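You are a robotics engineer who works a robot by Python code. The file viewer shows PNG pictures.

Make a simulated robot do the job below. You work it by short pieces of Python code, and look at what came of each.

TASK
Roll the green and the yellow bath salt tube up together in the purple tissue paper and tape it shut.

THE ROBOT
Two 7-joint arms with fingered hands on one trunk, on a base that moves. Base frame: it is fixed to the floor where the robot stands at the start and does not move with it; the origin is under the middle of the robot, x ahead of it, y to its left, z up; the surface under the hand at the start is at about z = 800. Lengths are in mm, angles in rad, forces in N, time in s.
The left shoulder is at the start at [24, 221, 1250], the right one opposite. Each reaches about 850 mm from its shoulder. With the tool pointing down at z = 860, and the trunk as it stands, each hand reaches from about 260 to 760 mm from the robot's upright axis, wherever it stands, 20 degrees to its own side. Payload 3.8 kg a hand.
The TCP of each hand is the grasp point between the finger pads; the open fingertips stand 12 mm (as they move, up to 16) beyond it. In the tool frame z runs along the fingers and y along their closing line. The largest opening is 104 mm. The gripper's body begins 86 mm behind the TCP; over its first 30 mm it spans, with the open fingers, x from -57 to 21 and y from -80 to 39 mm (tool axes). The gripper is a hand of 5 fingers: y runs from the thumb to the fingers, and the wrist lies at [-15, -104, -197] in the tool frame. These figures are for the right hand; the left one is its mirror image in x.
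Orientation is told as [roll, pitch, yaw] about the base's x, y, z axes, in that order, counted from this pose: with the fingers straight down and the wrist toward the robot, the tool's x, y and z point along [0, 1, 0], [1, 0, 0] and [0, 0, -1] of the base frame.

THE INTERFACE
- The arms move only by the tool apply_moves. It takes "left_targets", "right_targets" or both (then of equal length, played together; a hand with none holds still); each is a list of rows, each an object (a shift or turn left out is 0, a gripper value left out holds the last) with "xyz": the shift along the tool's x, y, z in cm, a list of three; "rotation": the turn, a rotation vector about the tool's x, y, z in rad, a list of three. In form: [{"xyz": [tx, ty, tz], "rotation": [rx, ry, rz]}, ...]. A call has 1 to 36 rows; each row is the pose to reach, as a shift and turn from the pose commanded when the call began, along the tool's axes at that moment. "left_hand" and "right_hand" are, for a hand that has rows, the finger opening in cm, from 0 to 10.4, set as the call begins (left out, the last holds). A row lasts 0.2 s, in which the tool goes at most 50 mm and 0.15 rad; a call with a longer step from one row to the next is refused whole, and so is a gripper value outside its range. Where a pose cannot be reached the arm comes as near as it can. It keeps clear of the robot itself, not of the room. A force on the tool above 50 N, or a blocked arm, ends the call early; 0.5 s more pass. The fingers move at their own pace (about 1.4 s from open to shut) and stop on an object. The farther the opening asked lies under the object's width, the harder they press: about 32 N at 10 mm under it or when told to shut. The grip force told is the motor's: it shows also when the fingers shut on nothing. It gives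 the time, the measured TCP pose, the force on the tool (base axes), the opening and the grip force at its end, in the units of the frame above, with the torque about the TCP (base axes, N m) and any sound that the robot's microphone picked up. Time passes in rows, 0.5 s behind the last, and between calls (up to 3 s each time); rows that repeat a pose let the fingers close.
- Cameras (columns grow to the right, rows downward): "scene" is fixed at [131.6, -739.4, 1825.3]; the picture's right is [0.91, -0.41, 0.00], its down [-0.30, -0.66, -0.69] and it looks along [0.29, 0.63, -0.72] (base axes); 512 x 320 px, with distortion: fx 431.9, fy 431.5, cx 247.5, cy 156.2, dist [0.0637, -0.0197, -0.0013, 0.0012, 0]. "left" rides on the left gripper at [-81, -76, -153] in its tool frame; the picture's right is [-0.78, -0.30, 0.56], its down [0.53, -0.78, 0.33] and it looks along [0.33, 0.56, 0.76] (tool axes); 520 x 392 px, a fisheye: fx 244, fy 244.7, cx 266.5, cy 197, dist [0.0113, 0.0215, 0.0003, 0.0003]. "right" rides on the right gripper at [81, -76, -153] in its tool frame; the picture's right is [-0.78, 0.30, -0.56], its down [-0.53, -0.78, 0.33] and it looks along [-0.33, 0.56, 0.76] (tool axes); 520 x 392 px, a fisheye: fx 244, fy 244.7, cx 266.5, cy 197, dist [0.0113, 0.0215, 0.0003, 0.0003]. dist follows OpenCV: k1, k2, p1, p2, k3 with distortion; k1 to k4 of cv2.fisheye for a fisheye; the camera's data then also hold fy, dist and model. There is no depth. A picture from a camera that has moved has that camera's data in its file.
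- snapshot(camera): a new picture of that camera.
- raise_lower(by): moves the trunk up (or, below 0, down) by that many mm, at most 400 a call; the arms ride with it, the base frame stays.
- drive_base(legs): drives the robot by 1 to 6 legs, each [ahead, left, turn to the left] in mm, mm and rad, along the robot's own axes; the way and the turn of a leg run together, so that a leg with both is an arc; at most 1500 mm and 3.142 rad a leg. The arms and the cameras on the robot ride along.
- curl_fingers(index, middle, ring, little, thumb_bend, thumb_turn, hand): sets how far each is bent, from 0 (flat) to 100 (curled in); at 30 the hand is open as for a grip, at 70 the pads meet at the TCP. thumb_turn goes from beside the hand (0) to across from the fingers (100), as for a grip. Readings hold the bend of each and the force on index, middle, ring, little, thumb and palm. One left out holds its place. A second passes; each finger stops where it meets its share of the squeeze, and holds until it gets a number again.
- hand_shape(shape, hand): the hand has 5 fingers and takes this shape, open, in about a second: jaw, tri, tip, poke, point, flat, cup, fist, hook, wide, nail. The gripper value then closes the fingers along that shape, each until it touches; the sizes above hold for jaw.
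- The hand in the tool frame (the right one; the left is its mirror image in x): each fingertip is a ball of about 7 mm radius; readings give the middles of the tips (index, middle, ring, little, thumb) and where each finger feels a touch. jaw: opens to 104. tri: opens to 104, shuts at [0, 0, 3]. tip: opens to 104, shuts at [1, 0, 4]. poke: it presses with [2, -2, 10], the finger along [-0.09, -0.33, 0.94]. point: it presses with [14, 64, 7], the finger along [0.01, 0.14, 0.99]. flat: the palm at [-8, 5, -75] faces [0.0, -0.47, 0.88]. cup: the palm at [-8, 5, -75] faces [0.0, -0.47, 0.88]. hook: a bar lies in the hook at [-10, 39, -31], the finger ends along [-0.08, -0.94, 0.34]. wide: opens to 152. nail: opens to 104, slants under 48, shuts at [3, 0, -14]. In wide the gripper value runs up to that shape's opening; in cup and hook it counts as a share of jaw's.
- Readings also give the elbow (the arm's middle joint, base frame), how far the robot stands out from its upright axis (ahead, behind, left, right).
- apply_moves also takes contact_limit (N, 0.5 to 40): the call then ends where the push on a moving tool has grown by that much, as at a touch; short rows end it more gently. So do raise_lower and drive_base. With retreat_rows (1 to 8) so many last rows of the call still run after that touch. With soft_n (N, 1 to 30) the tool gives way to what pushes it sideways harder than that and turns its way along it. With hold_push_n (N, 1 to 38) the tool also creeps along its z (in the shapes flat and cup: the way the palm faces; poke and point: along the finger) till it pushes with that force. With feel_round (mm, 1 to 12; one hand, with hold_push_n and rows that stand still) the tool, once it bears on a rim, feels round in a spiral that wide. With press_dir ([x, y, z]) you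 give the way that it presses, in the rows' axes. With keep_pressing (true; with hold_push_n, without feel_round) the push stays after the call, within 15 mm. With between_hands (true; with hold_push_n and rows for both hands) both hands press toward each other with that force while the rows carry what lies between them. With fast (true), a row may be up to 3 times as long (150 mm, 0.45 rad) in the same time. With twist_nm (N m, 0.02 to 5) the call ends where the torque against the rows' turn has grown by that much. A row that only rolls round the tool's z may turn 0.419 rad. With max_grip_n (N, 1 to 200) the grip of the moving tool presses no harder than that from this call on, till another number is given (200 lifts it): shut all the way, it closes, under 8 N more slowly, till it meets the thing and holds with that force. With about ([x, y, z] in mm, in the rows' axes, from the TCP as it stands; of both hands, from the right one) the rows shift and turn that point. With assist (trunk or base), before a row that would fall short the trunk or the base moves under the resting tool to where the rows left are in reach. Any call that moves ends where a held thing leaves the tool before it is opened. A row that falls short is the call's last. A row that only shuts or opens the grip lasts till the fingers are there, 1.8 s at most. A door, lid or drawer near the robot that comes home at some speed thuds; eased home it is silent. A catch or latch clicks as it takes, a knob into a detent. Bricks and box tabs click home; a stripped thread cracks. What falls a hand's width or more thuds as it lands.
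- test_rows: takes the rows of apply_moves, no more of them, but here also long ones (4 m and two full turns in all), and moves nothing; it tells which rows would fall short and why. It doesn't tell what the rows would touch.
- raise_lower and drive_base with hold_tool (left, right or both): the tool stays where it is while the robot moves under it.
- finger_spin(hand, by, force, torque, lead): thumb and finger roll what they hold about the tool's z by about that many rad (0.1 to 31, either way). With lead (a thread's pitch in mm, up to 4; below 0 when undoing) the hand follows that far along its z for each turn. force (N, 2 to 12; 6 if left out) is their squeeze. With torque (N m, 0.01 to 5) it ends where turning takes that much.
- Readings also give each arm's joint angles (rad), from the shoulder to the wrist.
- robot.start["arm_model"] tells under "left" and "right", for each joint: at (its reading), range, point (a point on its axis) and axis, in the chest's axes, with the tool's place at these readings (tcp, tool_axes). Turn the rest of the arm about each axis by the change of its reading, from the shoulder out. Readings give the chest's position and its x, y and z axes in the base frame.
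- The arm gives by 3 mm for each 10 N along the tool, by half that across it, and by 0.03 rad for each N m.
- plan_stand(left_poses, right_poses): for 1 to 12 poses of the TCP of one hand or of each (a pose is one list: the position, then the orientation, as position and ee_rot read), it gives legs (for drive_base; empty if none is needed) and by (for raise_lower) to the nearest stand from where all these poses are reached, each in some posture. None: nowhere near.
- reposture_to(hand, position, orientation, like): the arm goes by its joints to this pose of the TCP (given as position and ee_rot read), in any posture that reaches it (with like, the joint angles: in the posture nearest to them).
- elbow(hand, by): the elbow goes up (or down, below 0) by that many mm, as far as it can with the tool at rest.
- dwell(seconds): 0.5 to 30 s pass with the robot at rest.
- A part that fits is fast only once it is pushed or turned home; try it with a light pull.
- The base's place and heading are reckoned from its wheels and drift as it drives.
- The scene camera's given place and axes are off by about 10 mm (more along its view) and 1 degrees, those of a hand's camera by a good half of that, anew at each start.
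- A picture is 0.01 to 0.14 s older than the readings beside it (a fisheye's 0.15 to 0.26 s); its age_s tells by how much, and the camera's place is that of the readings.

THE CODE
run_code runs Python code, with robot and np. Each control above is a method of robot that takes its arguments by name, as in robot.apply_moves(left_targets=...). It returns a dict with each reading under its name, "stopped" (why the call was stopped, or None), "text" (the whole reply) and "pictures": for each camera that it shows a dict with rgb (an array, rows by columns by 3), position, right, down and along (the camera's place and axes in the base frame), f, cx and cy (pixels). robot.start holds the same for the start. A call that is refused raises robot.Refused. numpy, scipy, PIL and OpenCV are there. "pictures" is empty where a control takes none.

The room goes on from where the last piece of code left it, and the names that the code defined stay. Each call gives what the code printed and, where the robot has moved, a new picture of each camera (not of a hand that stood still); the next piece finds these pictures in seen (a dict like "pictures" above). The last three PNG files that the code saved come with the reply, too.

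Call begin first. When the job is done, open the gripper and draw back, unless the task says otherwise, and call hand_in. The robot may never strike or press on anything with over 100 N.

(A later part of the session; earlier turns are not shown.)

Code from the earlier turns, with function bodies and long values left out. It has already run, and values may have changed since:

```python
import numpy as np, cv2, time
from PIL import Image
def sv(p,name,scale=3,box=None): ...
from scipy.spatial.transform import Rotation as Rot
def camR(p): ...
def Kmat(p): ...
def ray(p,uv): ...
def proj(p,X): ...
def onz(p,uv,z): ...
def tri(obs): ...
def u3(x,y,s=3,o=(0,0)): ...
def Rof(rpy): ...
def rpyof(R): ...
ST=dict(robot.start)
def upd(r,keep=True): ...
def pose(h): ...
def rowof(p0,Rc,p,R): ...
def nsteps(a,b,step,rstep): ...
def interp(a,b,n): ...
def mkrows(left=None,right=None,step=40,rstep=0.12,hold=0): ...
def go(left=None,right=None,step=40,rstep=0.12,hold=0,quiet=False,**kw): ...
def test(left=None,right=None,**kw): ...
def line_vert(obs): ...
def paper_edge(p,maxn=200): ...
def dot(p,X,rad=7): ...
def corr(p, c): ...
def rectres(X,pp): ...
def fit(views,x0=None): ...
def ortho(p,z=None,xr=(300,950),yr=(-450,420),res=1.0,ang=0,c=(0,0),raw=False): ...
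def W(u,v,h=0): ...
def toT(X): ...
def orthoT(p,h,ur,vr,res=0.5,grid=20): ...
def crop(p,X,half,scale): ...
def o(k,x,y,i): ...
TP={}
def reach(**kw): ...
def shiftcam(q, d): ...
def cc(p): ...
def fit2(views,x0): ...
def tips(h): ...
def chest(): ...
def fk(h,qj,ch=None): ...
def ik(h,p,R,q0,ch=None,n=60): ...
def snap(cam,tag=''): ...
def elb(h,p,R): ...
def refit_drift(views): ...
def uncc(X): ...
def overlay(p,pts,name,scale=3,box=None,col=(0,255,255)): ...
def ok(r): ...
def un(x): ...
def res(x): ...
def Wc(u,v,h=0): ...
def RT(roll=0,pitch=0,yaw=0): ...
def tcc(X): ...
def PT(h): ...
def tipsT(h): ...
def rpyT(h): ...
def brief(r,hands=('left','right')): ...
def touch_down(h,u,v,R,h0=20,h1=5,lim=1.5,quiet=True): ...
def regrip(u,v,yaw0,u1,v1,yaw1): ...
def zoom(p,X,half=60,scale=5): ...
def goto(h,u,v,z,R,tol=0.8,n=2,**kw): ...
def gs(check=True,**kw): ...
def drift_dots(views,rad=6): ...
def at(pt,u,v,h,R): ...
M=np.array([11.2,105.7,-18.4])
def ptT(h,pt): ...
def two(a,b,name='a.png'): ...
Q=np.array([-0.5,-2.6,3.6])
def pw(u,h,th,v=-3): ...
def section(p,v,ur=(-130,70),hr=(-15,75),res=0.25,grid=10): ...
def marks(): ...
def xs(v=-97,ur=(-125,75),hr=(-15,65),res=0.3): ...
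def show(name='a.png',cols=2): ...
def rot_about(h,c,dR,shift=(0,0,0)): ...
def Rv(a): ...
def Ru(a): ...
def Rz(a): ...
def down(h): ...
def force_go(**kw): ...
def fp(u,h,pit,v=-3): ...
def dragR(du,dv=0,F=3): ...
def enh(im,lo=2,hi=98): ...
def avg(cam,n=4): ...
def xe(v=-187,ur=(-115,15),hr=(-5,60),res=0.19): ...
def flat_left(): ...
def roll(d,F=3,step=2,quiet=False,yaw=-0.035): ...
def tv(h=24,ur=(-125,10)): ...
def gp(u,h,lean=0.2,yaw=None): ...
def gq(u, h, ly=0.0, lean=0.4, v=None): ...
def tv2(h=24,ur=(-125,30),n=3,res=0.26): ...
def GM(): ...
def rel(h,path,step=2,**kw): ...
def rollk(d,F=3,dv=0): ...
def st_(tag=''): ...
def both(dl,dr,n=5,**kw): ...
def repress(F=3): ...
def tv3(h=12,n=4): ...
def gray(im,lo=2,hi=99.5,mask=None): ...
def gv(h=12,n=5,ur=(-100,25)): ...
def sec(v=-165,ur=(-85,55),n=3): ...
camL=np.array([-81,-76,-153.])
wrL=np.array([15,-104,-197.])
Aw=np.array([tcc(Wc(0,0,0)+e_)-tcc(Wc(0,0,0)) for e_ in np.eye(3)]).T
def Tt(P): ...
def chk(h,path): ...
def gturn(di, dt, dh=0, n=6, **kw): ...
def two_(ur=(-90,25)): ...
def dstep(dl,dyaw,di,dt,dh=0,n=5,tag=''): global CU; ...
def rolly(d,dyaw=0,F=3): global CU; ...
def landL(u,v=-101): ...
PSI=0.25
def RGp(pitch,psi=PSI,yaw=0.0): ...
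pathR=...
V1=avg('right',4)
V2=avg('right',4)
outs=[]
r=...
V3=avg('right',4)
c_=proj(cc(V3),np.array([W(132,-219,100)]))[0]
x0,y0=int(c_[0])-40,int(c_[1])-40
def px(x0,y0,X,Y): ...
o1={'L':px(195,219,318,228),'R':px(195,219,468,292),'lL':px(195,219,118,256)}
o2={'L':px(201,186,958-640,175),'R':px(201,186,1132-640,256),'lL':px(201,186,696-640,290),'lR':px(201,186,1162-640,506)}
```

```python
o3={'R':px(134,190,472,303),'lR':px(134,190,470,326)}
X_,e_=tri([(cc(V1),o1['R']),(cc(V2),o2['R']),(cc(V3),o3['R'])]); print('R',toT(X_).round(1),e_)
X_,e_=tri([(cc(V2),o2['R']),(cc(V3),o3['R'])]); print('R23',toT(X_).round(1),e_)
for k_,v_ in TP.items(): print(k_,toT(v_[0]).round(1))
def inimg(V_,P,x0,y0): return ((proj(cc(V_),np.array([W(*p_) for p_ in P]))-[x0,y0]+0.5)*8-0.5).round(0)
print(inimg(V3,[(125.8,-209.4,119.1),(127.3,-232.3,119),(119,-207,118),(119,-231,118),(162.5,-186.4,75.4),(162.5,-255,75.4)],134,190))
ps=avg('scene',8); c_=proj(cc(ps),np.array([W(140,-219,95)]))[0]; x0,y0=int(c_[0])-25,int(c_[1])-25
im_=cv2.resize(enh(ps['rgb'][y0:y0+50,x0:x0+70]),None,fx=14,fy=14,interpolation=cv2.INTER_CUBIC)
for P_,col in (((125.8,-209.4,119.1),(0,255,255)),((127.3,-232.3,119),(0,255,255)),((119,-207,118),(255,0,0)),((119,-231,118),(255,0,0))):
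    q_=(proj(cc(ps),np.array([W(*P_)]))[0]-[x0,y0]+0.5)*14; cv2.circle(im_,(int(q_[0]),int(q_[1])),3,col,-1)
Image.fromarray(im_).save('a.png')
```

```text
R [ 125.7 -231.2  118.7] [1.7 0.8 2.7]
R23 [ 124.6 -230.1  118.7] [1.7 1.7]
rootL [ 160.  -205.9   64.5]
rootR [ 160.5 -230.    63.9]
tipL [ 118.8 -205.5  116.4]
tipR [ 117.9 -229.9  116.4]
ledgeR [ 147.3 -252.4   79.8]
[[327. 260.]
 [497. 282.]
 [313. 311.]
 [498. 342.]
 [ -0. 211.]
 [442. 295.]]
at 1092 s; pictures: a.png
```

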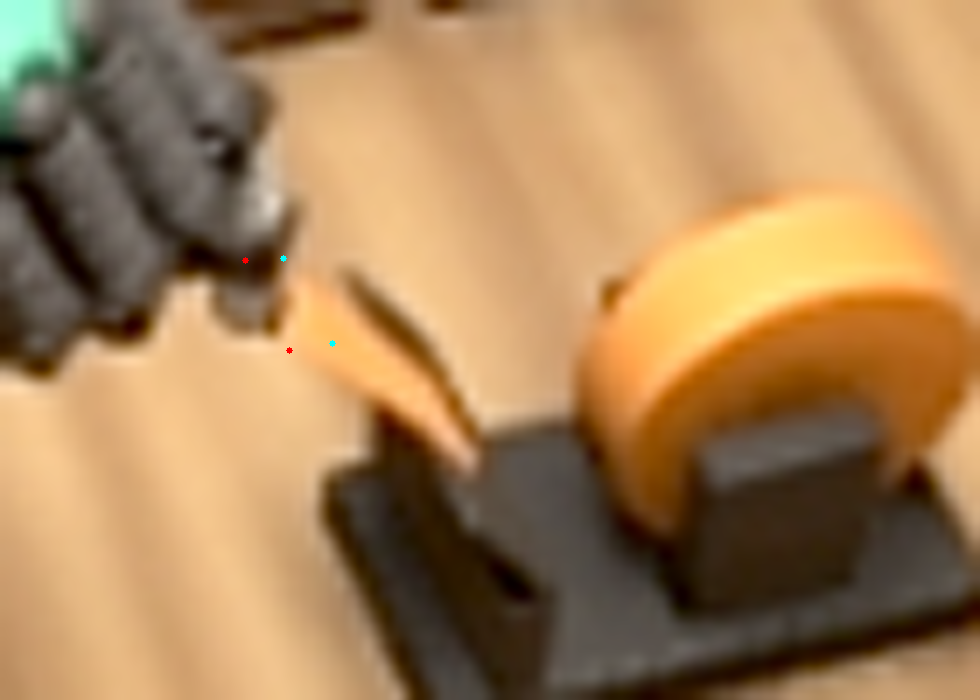

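```python
TT=np.array([123.,-220,118.5]); aT=np.array([np.cos(0.87),0,-np.sin(0.87)]); RG=RGp(-0.70)
def gtape(d,dn=0,dv=0): 
    p_=TT+aT*d+np.array([np.sin(0.87)*dn,dv,np.cos(0.87)*dn]); return at(Q,*p_,RG)
r=gs(right=[(Wc(65,-235,175),RGp(-0.7,0.15,-0.1)),gtape(-45)],step=20,rstep=0.08,hold=1,contact_limit=4)
r=gs(right=[gtape(-20)],step=6,hold=2,contact_limit=3); V4=avg('right',4)
r=gs(right=[gtape(11)],step=4,hold=2,contact_limit=2.5); V5=avg('right',4)
print(ptT('right',Q),tipsT('right')[[0,4]],ST['right_joint angles'])
outs=[]
for V_ in (V4,V5):
    im_=cv2.resize(enh(V_['rgb'][200:310,210:320]),None,fx=8,fy=8,interpolation=cv2.INTER_CUBIC); outs.append(im_)
Image.fromarray(np.hstack(outs)).save('a.png')
```

```text
R [  93.6 -220.3  155.7] [ 0.249 -0.701 -0.005] F [0.2, 0.0, 0.9] w 38.9 g 0.1 ff [0.0, 0.0, 0.0, 0.0, 0.0, 0.1] el [-137. -604.  302.]
   left_still pressing with : 3
R [ 110.7 -221.6  138.2] [ 0.25  -0.704  0.003] F [0.12, 0.05, 0.07] w 38.9 g 0.2 ff [0.1, 0.0, 0.1, 0.0, 0.0, 0.0] el [-138. -603.  300.]
   left_still pressing with : 3
R [ 129.5 -219.   116. ] [ 0.253 -0.697  0.   ] F [0.02, 0.02, -0.05] w 38.9 g 0.0 ff [0.0, 0.0, 0.0, 0.0, 0.0, 0.1] el [-138. -591.  284.]
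   left_still pressing with : 3
[ 129.8 -218.6  111.6] [[ 152.5 -218.4  130.5]
 [ 109.6 -218.3   96. ]] [1.651, 0.527, -1.826, 1.768, -0.021, -1.21, 1.988]
at 1100 s; pictures: scene, right, a.png
```

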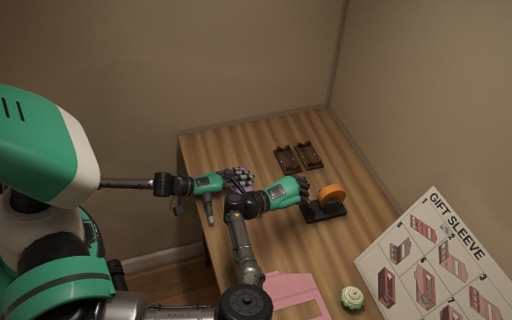

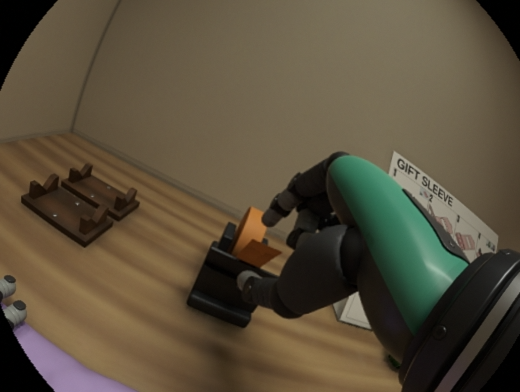

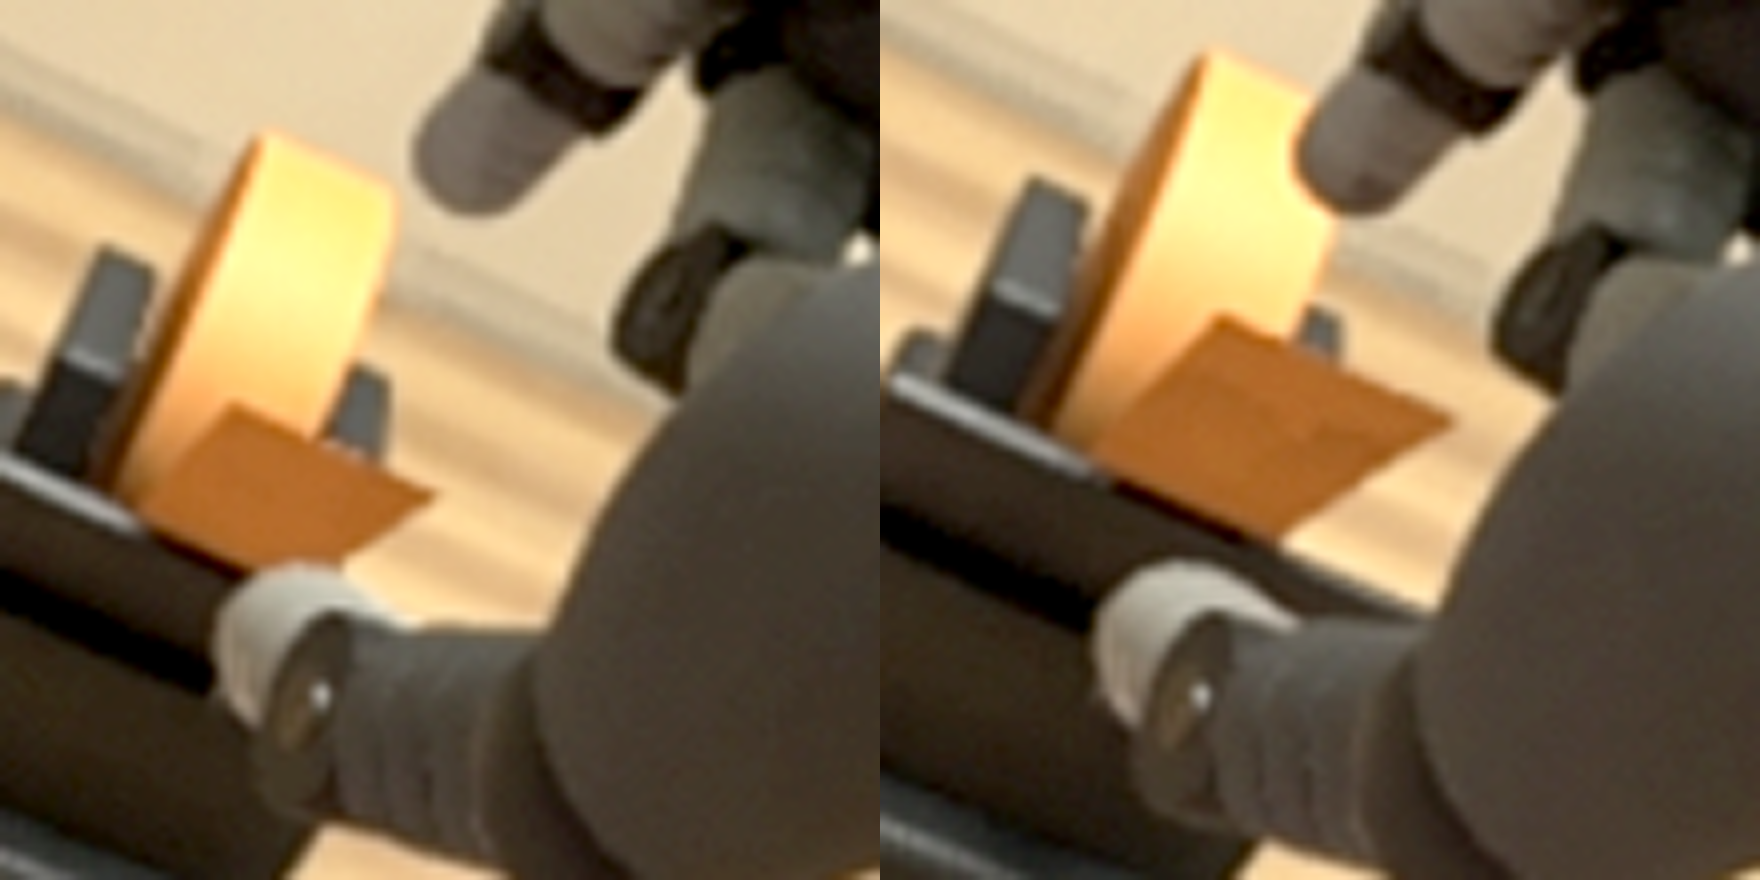

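```python
o4={'L':px(210,200,234,400),'R':px(210,200,441,492)}
o5={'L':px(210,200,1222-880,310),'R':px(210,200,1460-880,418)}
for k_ in 'LR':
    for nm,ob in (('45',[(cc(V4),o4[k_]),(cc(V5),o5[k_])]),('1245',[(cc(V1),o1[k_]),(cc(V2),o2[k_]),(cc(V4),o4[k_]),(cc(V5),o5[k_])]),('25',[(cc(V2),o2[k_]),(cc(V5),o5[k_])]),('15',[(cc(V1),o1[k_]),(cc(V5),o5[k_])])):
        X_,e_=tri(ob); print(k_,nm,toT(X_).round(1),e_)
for V_,o_ in ((V5,o5),(V4,o4),(V2,o2),(V1,o1)):
    c5=cc(V_); dL=ray(c5,o_['L'])[0]; dR=ray(c5,o_['R'])[0]; wv=(W(0,24,0)-W(0,0,0))
    s_,*_=np.linalg.lstsq(np.c_[dL,-dR],wv,rcond=None)
    print('by width',toT(c5['position']+dL*s_[0]).round(1),toT(c5['position']+dR*s_[1]).round(1))
# where do the fingertips project?
print((proj(cc(V5),np.array([W(*t_) for t_ in tipsT('right')[[0,4]]]+[W(*ptT('right',Q))]))-[210,200]+0.5)*8+[880,0])
```

```text
L 45 [ 116.3 -206.9  124.3] [0.2 0.2]
L 1245 [ 126.9 -209.   118.6] [0.7 0.3 0.9 0.8]
L 25 [ 130.8 -209.4  117.3] [0.2 0.3]
L 15 [ 128.7 -209.4  117.8] [0.6 0.9]
R 45 [ 116.5 -230.   124.3] [0.  0.1]
R 1245 [ 124.2 -232.   120.3] [0.5 1.1 0.3 0.8]
R 25 [ 121.7 -231.3  121.2] [0.8 1. ]
R 15 [ 124.6 -232.6  120.4] [0.1 0.2]
by width [ 121.  -207.5  122.1] [ 121.  -231.5  122.1]
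by width [ 123.5 -207.9  120.2] [ 123.6 -231.9  120.3]
by width [ 142.9 -210.4  113.6] [ 143.  -234.4  113.8]
by width [ 134.1 -210.5  114.2] [ 134.5 -234.5  114.7]
[[1372.794  148.226]
 [1196.58   643.2  ]
 [1284.494  402.19 ]]
at 1100 s; pictures: none, as the robot has not moved
```

```python
r=go(right=pose('right'),hold=8,right_hand=0,max_grip_n=10); print(ST['right_fingertips'])
V6=avg('right',3)
q0=ptT('right',Q).copy(); nT=np.array([np.sin(0.87),0,np.cos(0.87)])
def peel(al,nn,pitch): return at(Q,*(q0+aT*(35-al)+nT*nn),RGp(pitch))
r=go(right=[peel(34,8,-0.62),peel(32,15,-0.55)],step=1.5,rstep=0.03,hold=2,contact_limit=4); print(ptT('right',Q))
V7=avg('right',3)
Image.fromarray(np.hstack([cv2.resize(enh(V_['rgb'][200:330,190:320]),None,fx=7,fy=7,interpolation=cv2.INTER_CUBIC) for V_ in (V6,V7)])).save('a.png')
ps=avg('scene',4); Image.fromarray(cv2.resize(enh(ps['rgb'][165:235,275:355]),None,fx=10,fy=10,interpolation=cv2.INTER_CUBIC)).save('b.png')
```

```text
R [ 129.8 -219.2  115.5] [ 0.253 -0.697  0.   ] F [0.28, -0.58, 0.42] w 0.3 g 9.7 ff [0.0, 0.0, 0.1, 0.0, 0.0, 0.0] el [-135. -591.  285.]
   left_still pressing with : 3
[[6.9, 2.9, 4.3], [-8.9, -2.4, -58.8], [-24.7, -4.2, -65.9], [-37.0, -5.3, -69.5], [-2.1, -4.8, 3.5]]
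R [ 141.9 -220.1  121.8] [ 0.246 -0.548 -0.002] F [0.22, -0.19, -1.7] w 0.3 g 9.9 ff [0.1, 0.0, 0.1, 0.1, 0.1, 0.0] el [-136. -589.  300.]
   left_still pressing with : 3
[ 141.6 -219.7  117.4]
at 1106 s; pictures: scene, right, a.png, b.png
```

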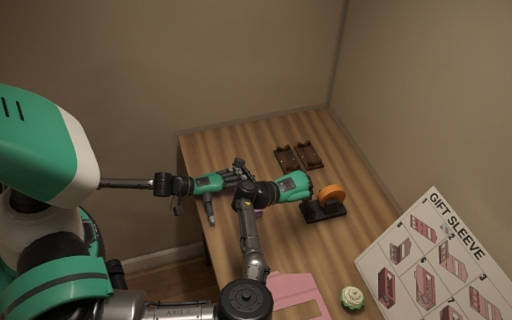

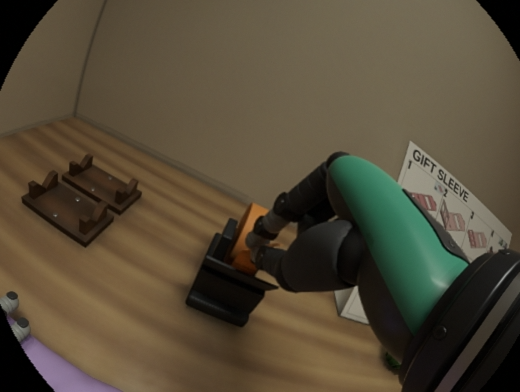

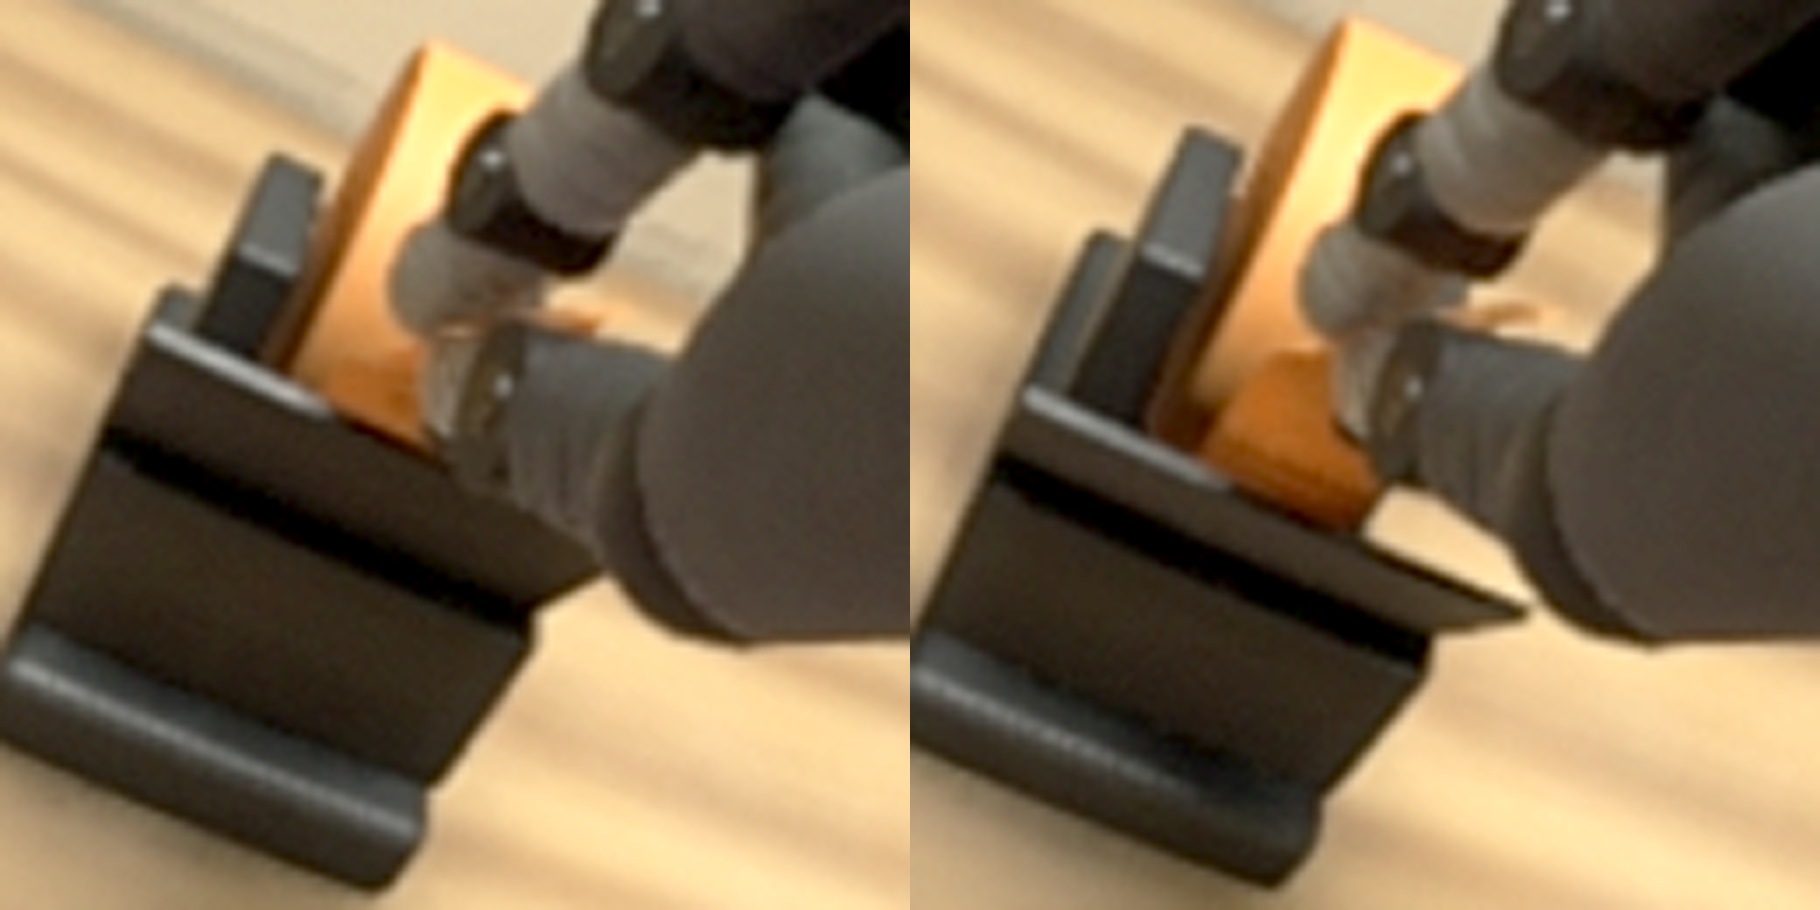

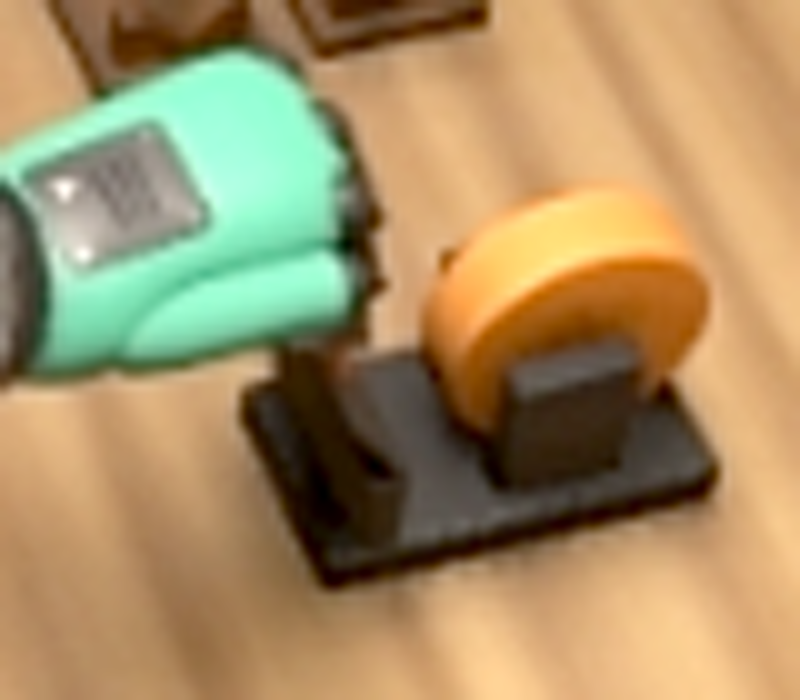

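```python
r=go(right=[peel(34,8,-0.62),peel(35,0,-0.70)],step=2,rstep=0.03,hold=1); print(ptT('right',Q))
r=go(right=pose('right'),hold=7,right_hand=2.0); print(ST['right_fingertips'])
V8=avg('right',3)
r=go(right=pose('right'),hold=14,right_hand=0,max_grip_n=3.5); print(ST['right_fingertips'])
r=upd(robot.dwell(seconds=1.5)); brief(r,['right']); print(ST['right_fingertips'])
V9=avg('right',3)
Image.fromarray(np.hstack([cv2.resize(enh(V_['rgb'][200:330,190:320]),None,fx=7,fy=7,interpolation=cv2.INTER_CUBIC) for V_ in (V8,V9)])).save('a.png')
```

```text
R [ 131.5 -219.6  116.6] [ 0.255 -0.701 -0.001] F [0.7, -0.2, -0.3] w 0.3 g 10.3 ff [0.0, 0.0, 0.0, 0.0, 0.1, 0.1] el [-136. -592.  288.]
   left_still pressing with : 3
[ 131.8 -219.2  112.2]
R [ 131.1 -219.4  117. ] [ 0.255 -0.701 -0.001] F [0.44, -0.13, -0.15] w 20.9 g 0.1 ff [0.0, 0.0, 0.0, 0.0, 0.0, 0.0] el [-136. -592.  288.]
   left_still pressing with : 3
[[-0.4, 16.9, 3.6], [-8.9, -4.5, -47.3], [-24.4, -7.3, -55.0], [-37.5, -7.4, -61.9], [-0.4, -18.6, 2.8]]
R [ 131.2 -219.5  117. ] [ 0.255 -0.701 -0.001] F [0.03, 0.03, 0.08] w 0.0 g 3.0 ff [0.1, 0.0, 0.0, 0.1, 0.1, 0.0] el [-138. -589.  287.]
   left_still pressing with : 3
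[[2.2, 5.3, 5.8], [-9.4, -2.8, -53.9], [-24.9, -6.2, -60.4], [-36.4, -5.8, -67.0], [0.3, -6.9, 3.9]]
R [ 131.2 -219.5  117. ] [ 0.255 -0.701 -0.001] F [0.06, -0.03, 0.02] w 0.0 g 3.4 ff [0.1, 0.0, 0.0, 0.0, 0.0, 0.1] el [-138. -589.  287.]
   left_still pressing with : 3
[[2.2, 5.3, 5.8], [-9.4, -2.8, -53.9], [-24.9, -6.2, -60.4], [-36.4, -5.8, -67.0], [0.3, -6.9, 3.9]]
at 1117 s; pictures: scene, right, a.png
```

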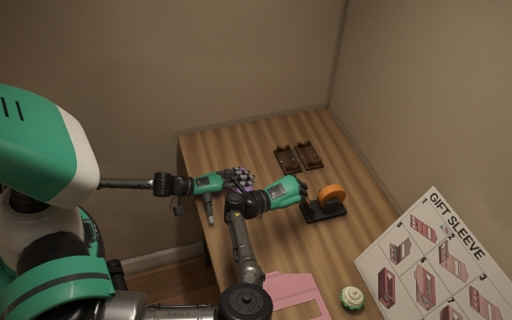

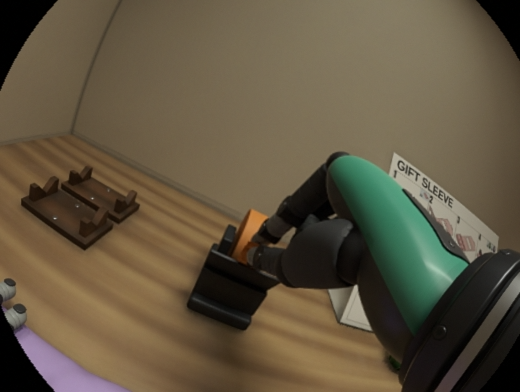

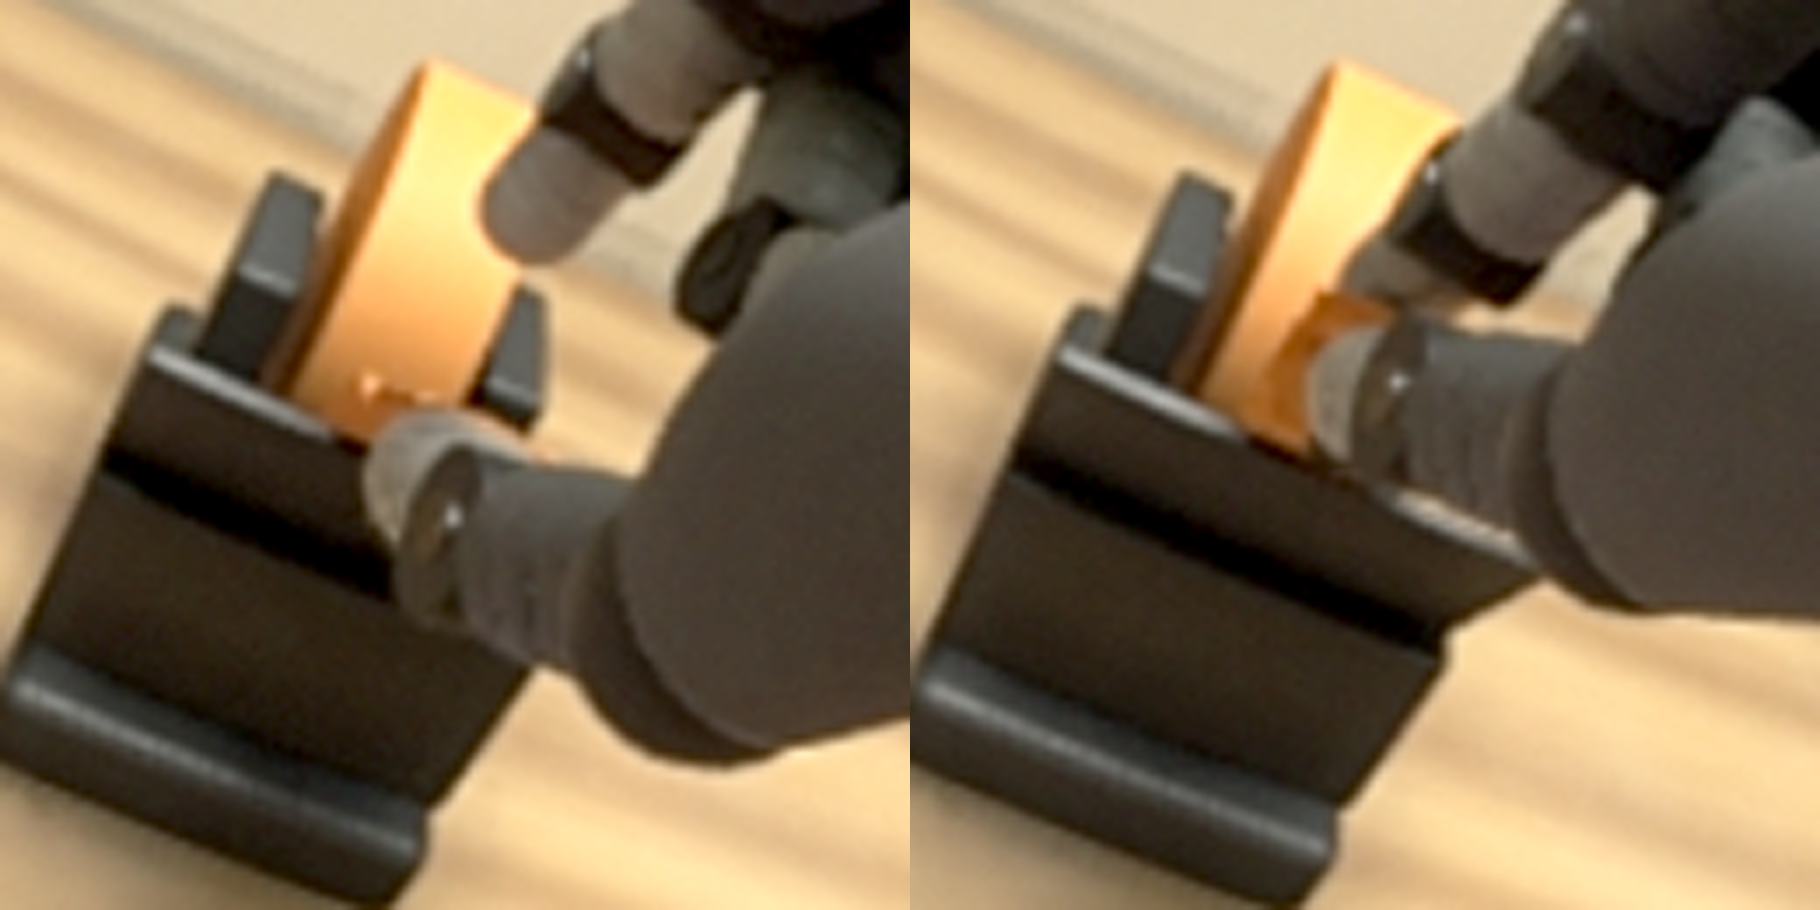

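```python
q0=ptT('right',Q).copy()-nT*0.0; print(q0)
outs=[]
for al,nn,pi_ in ((33.5,10,-0.62),(31,17,-0.55),(28.5,24,-0.48),(27,31,-0.45),(27,38,-0.45),(32,48,-0.45)):
    r=force_go(right=[peel(al,nn,pi_)],step=1.5,rstep=0.03,hold=2,contact_limit=4); print(al,nn,ptT('right',Q),ST['right_fingertips'][0],ST['right_fingertips'][4],[v for k,v in r.items() if 'sound' in k or 'heard' in k])
    V_=avg('right',2); outs.append(cv2.resize(enh(V_['rgb'][210:350,180:320]),None,fx=4.4,fy=4.4,interpolation=cv2.INTER_CUBIC))
    if r['stopped'] or np.linalg.norm(r.get('right_mean force',[0,0,0]))>4: break
while len(outs)<6: outs.append(np.zeros_like(outs[0]))
Image.fromarray(np.vstack([np.hstack(outs[:3]),np.hstack(outs[3:])])).save('a.png')
```

```text
[ 131.5 -219.1  112.6]
R [ 140.1 -218.6  121.7] [ 0.253 -0.618  0.006] F [0.3, 0.11, -0.04] w 0.0 g 3.7 ff [0.0, 0.1, 0.0, 0.0, 0.1, 0.0] el [-134. -589.  295.]
   left_still pressing with : 3
33.5 10 [ 140.1 -218.1  117.3] [2.2, 5.3, 5.8] [0.3, -6.9, 3.9] []
R [ 147.3 -218.8  125.3] [ 0.239 -0.552 -0.002] F [0.04, 0.31, -1.55] w 0.0 g 3.8 ff [0.0, 0.0, 0.0, 0.0, 0.0, 0.0] el [-135. -589.  301.]
   left_still pressing with : 3
31 17 [ 147.  -218.4  120.9] [2.2, 5.3, 5.8] [0.3, -6.9, 3.9] []
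R [ 154.9 -220.4  127.5] [ 0.255 -0.478 -0.003] F [0.29, 0.18, -0.62] w 0.0 g 3.9 ff [0.0, 0.1, 0.1, 0.1, 0.1, 0.0] el [-131. -588.  309.]
   left_still pressing with : 3
28.5 24 [ 154.3 -219.9  123.1] [2.2, 5.3, 5.8] [0.3, -6.9, 3.9] []
R [ 161.1 -219.5  131. ] [ 0.251 -0.457 -0.003] F [-0.05, 0.14, -1.27] w 0.0 g 3.0 ff [0.0, 0.0, 0.1, 0.0, 0.0, 0.0] el [-133. -584.  313.]
   left_still pressing with : 3
27 31 [ 160.4 -219.1  126.7] [2.2, 5.3, 5.8] [0.3, -6.9, 3.9] []
R [ 165.7 -219.4  134.2] [ 0.244 -0.447  0.003] F [-0.08, 0.0, -1.27] w 0.0 g 3.4 ff [0.0, 0.0, 0.0, 0.0, 0.0, 0.0] el [-130. -583.  314.]
   left_still pressing with : 3
27 38 [ 164.9 -219.   129.9] [2.2, 5.3, 5.8] [0.3, -6.9, 3.9] []
R [ 171.8 -220.8  147.2] [ 0.256 -0.45  -0.001] F [-0.34, -0.05, -0.12] w 0.0 g 3.6 ff [0.1, 0.0, 0.1, 0.0, 0.0, 0.1] el [-133. -582.  315.]
   left_still pressing with : 3
32 48 [ 171.  -220.3  142.9] [2.2, 5.3, 5.8] [0.3, -6.9, 3.9] []
at 1132 s; pictures: scene, right, a.png
```

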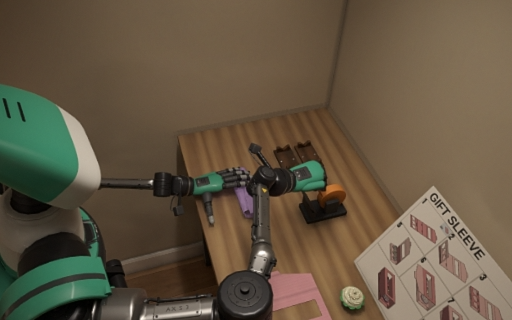

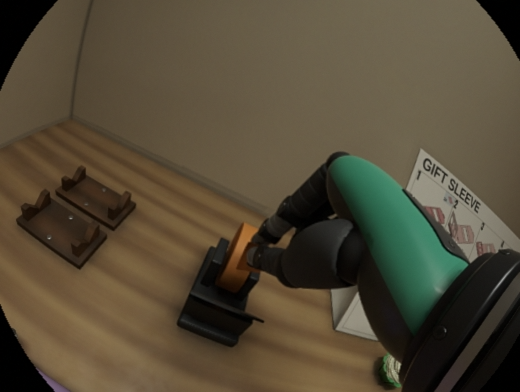

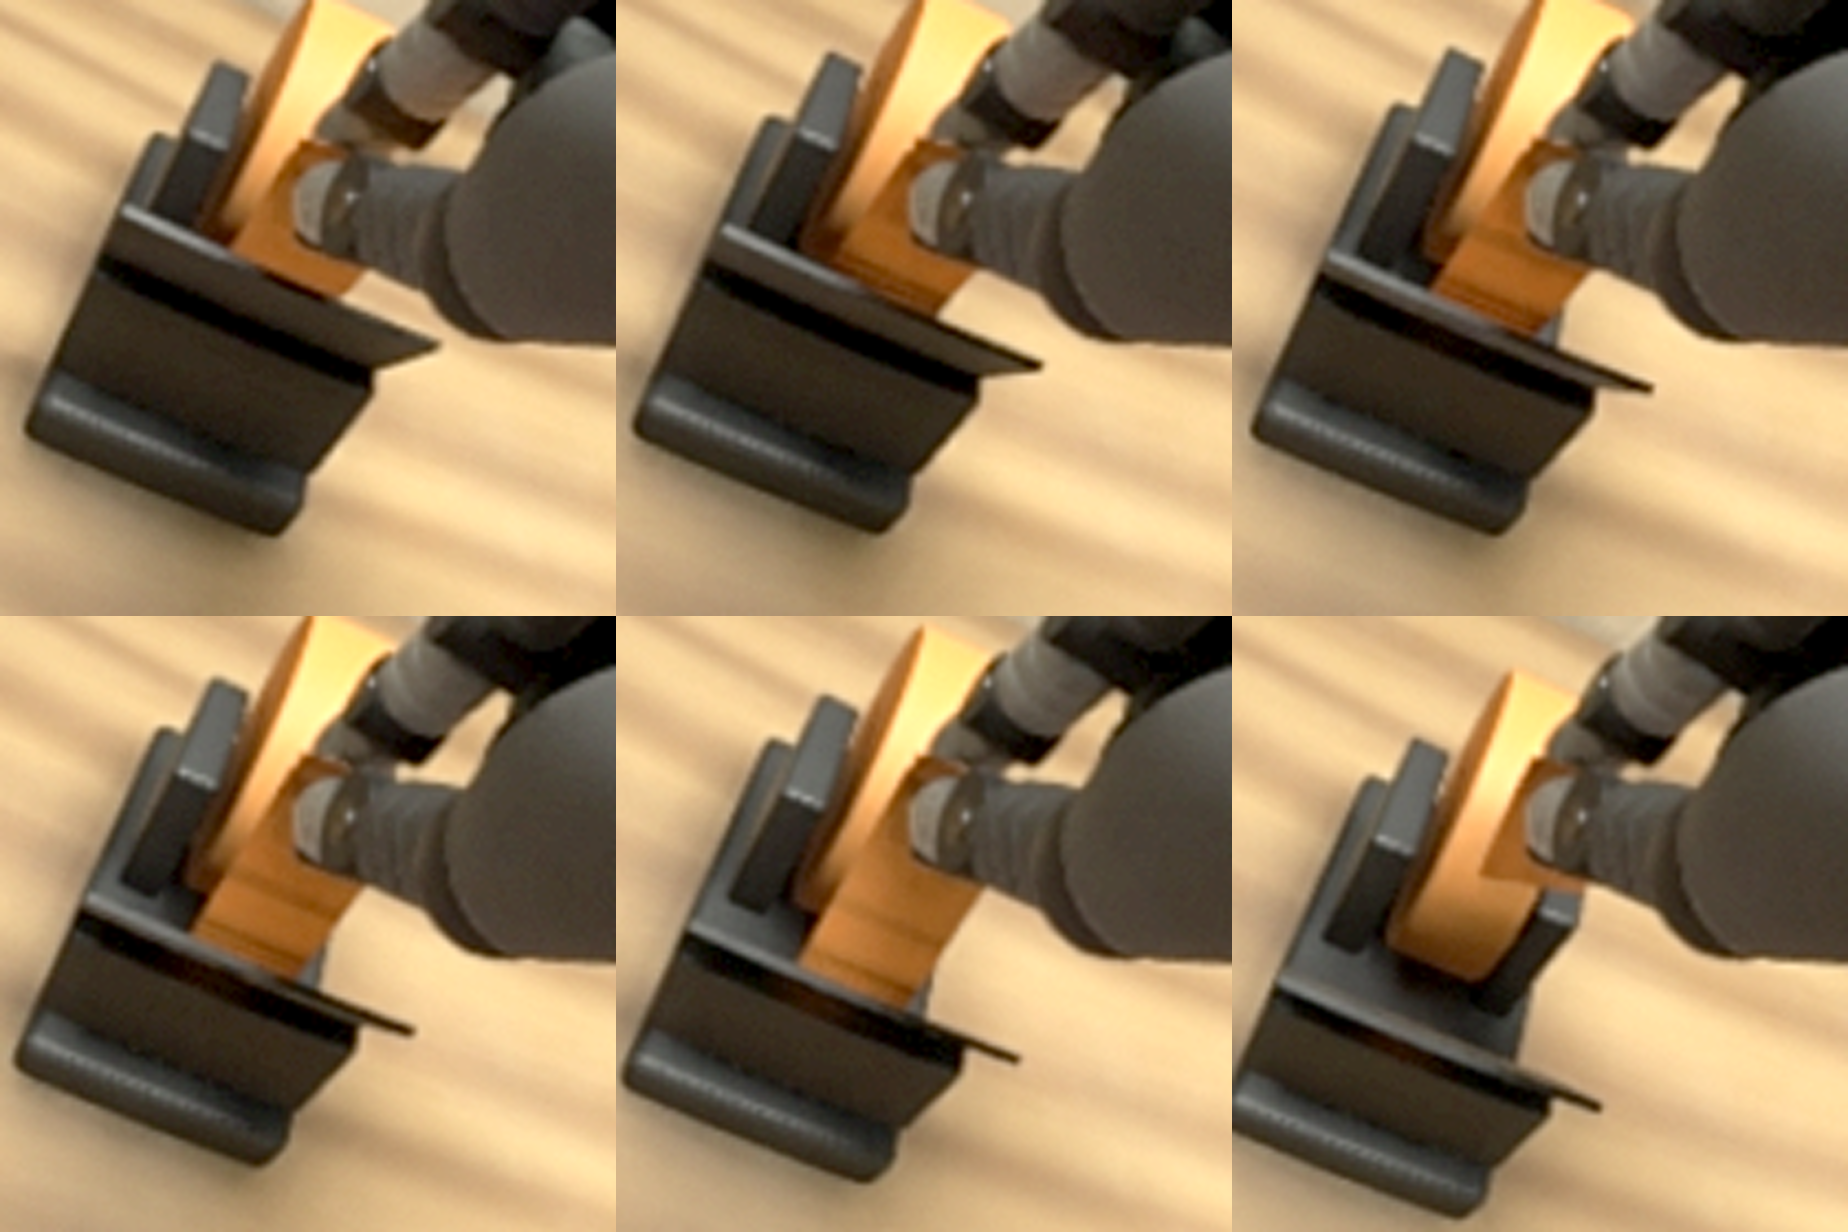

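```python
RGl=RGp(-0.45)
r=force_go(right=[at(Q,160,-220,175,RGl),at(Q,100,-205,175,RGl),at(Q,40,-165,125,RGl)],step=8,rstep=0.05,hold=2,contact_limit=4); print(ptT('right',Q),ST['right_fingertips'][0],ST['right_fingertips'][4])
VR=avg('right',4); VL=avg('left',4); ps=avg('scene',6)
c_=proj(cc(VL),np.array([W(50,-165,100)]))[0]; print(c_); xl,yl=int(np.clip(c_[0]-60,0,400)),int(np.clip(c_[1]-60,0,270))
c_=proj(cc(ps),np.array([W(50,-165,100)]))[0]; xs_,ys_=int(c_[0])-30,int(c_[1])-30; print(xl,yl,xs_,ys_)
Image.fromarray(np.hstack([cv2.resize(enh(VR['rgb'][210:330,190:310]),None,fx=5,fy=5,interpolation=cv2.INTER_CUBIC),cv2.resize(enh(VL['rgb'][yl:yl+120,xl:xl+120]),None,fx=5,fy=5,interpolation=cv2.INTER_CUBIC),cv2.resize(enh(ps['rgb'][ys_:ys_+60,xs_:xs_+60]),None,fx=10,fy=10,interpolation=cv2.INTER_CUBIC)])).save('a.png')
```

```text
R [  41.  -163.7  128.7] [ 0.244 -0.447  0.003] F [0.02, -0.11, 0.1] w 0.0 g 3.6 ff [0.0, 0.0, 0.1, 0.0, 0.0, 0.1] el [-128. -551.  317.]
   left_still pressing with : 3
[  40.3 -163.3  124.4] [2.2, 5.3, 5.8] [0.3, -6.9, 3.9]
[259.78   20.864]
199 0 234 156
at 1141 s; pictures: scene, right, a.png
```

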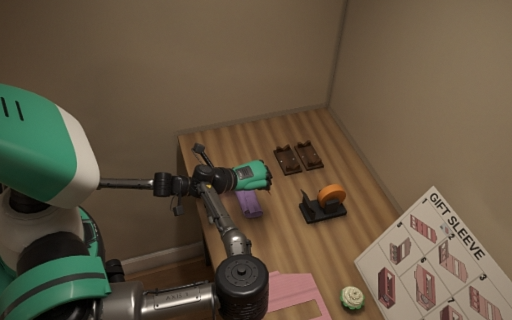

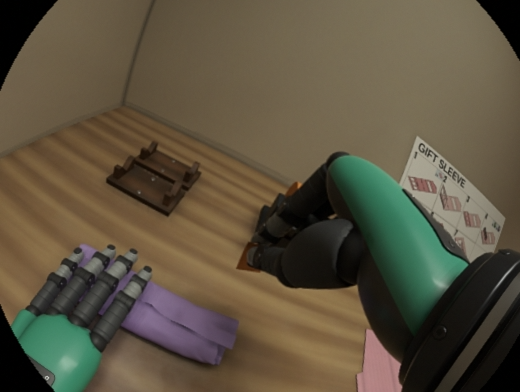

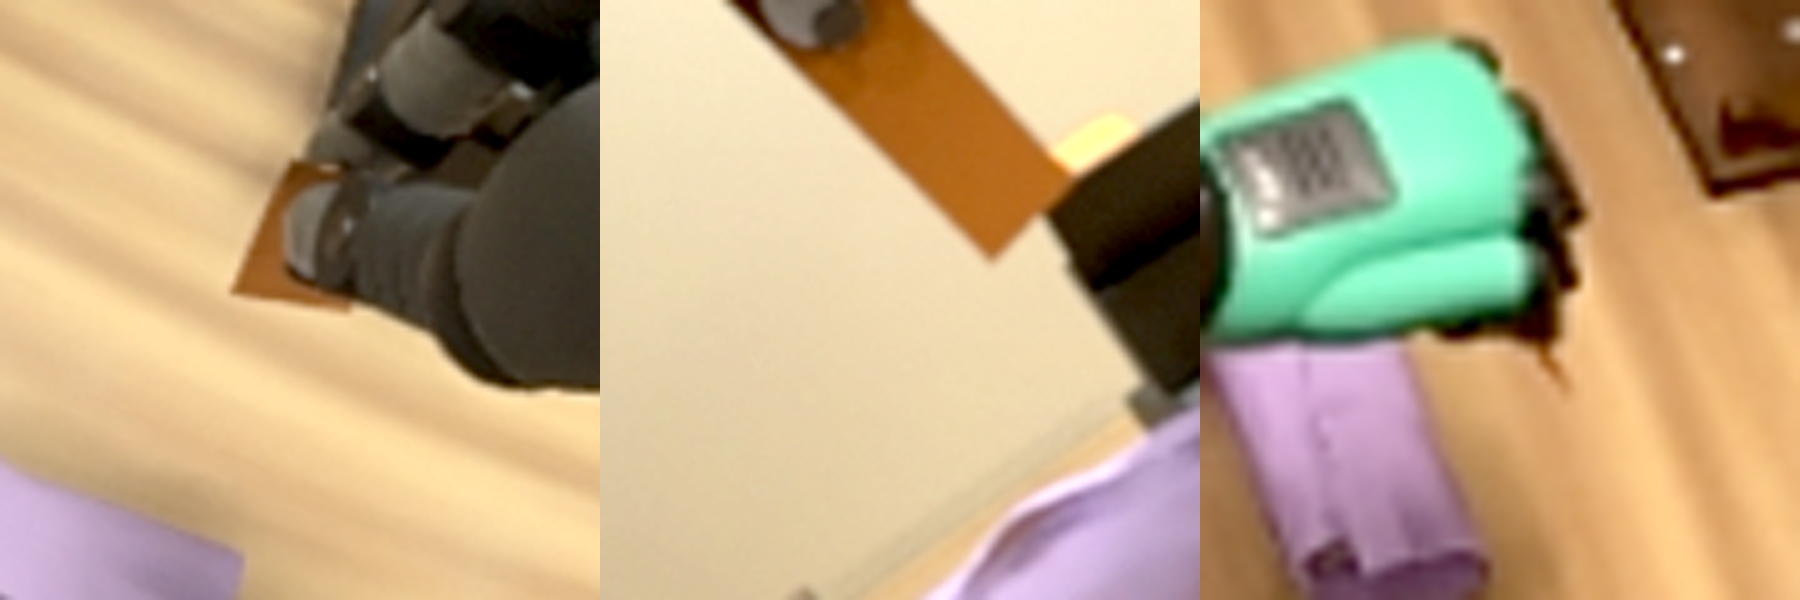

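```python
def p5(x0,y0,X,Y,s=5): return (x0+(X+0.5)/s-0.5,y0+(Y+0.5)/s-0.5)
XL,eL=tri([(cc(VR),p5(190,210,231,292)),(cc(VL),p5(199,0,992-600,263))])
XR,eR=tri([(cc(VR),p5(190,210,352,313)),(cc(VL),p5(199,0,1078-600,180))])
print(toT(XL).round(1),eL,toT(XR).round(1),eR,np.linalg.norm(XL-XR)); qq=ptT('right',Q)
mid=(toT(XL)+toT(XR))/2; print('end rel pinch',(mid-qq).round(1),np.linalg.norm(mid-qq),'width dir',(toT(XL)-toT(XR)).round(1))
print(tipsT('right')[[0,4]])
Image.fromarray(cv2.resize(enh(VL['rgb'][0:220,140:400]),None,fx=4.5,fy=4.5,interpolation=cv2.INTER_CUBIC)).save('a.png')
```

```text
[  63.6 -160.7   68.6] [0.2 0.2] [  67.5 -184.3   72.9] [0.1 0.1] 24.29382637626275
end rel pinch [ 25.2  -9.2 -53.6] 59.95403421031918 width dir [-3.9 23.6 -4.3]
[[  48.  -160.2  126.4]
 [  36.4 -162.5  122.4]]
at 1141 s; pictures: a.png
```

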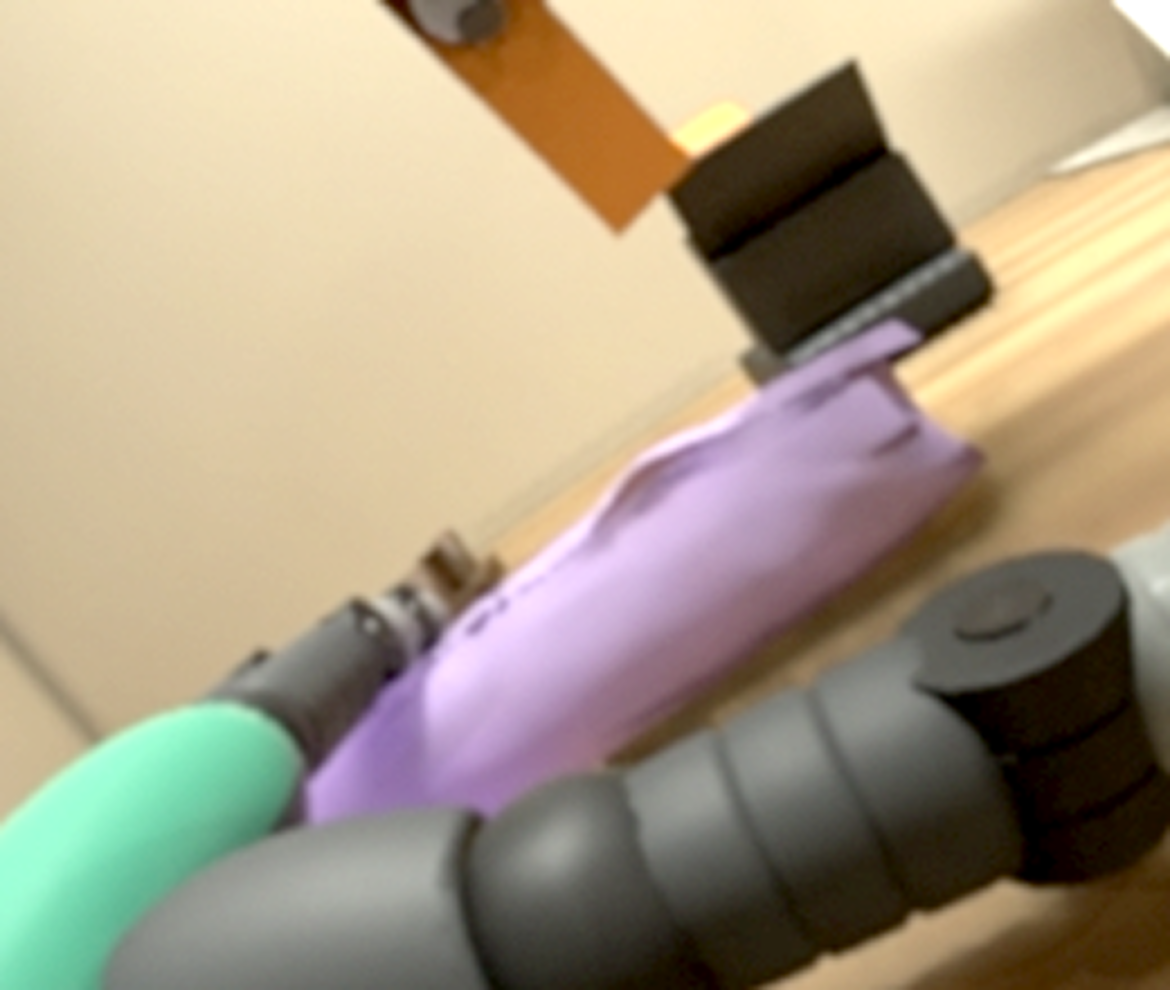

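```python
Ainv=np.linalg.inv(Aw)
def dirW(d): return Ainv@np.array(d,float)
pp_,RR_=pose('right')
fT=np.array(ST['right_fingertips']); QP=(fT[0]+fT[4])/2   # actual pinch point in tool frame
def totool(Pt): return RR_.T@(Wc(*Pt)-pp_)
cLt,cRt=totool(toT(XL)),totool(toT(XR)); print(cLt.round(1),cRt.round(1),QP)
def Rtape(slope):
    w=(cLt-cRt)/np.linalg.norm(cLt-cRt); a_=(cLt+cRt)/2-QP; a_-=w*(a_@w); a_/=np.linalg.norm(a_)
    Bt=np.c_[a_,w,np.cross(a_,w)]
    aw=dirW([np.cos(slope),0,-np.sin(slope)]); ww=dirW([0,1,0])
    return np.c_[aw,ww,np.cross(aw,ww)]@Bt.T
RTp=Rtape(np.radians(60)); VT=-104
for uu,hh in ((22,85),(7,68),(-17,28)):
    P_=at(QP,uu,VT,hh,RTp); print('wrist',Tt(P_[0]+RTp@[-15,-104,-197]).round(0),'cam',Tt(P_[0]+RTp@[81,-76,-153]).round(0))
pl_,Rl_=pose('left'); print('left wrist',Tt(pl_+Rl_@wrL).round(0),'left cam',Tt(pl_+Rl_@camL).round(0))
print(reach(right=[at(QP,22,VT,85,RTp),at(QP,7,VT,68,RTp),at(QP,-17,VT,27,RTp)])); chk('right',[at(QP,22,VT,85,RTp),at(QP,-17,VT,27,RTp)])
```

```text
[-12.6  -5.7  62.8] [-34.9  -0.3  54.9] [ 1.25 -0.8   4.85]
wrist [[-179. -161.  175.]] cam [[-131.  -65.  194.]]
wrist [[-194. -161.  158.]] cam [[-146.  -65.  177.]]
wrist [[-218. -161.  118.]] cam [[-170.  -65.  137.]]
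left wrist [[-223.  -48.   71.]] left cam [[-178. -146.   52.]]
ok
[ 1.58  0.12 -1.84  1.7   0.09 -1.59  2.27] 0.0 el [-135. -478.  264.] wr [[-179. -161.  175.]]
[ 1.48  0.07 -1.93  1.68  0.01 -1.66  2.36] 0.0 el [-146. -464.  232.] wr [[-218. -161.  117.]]
at 1141 s; pictures: scene
```

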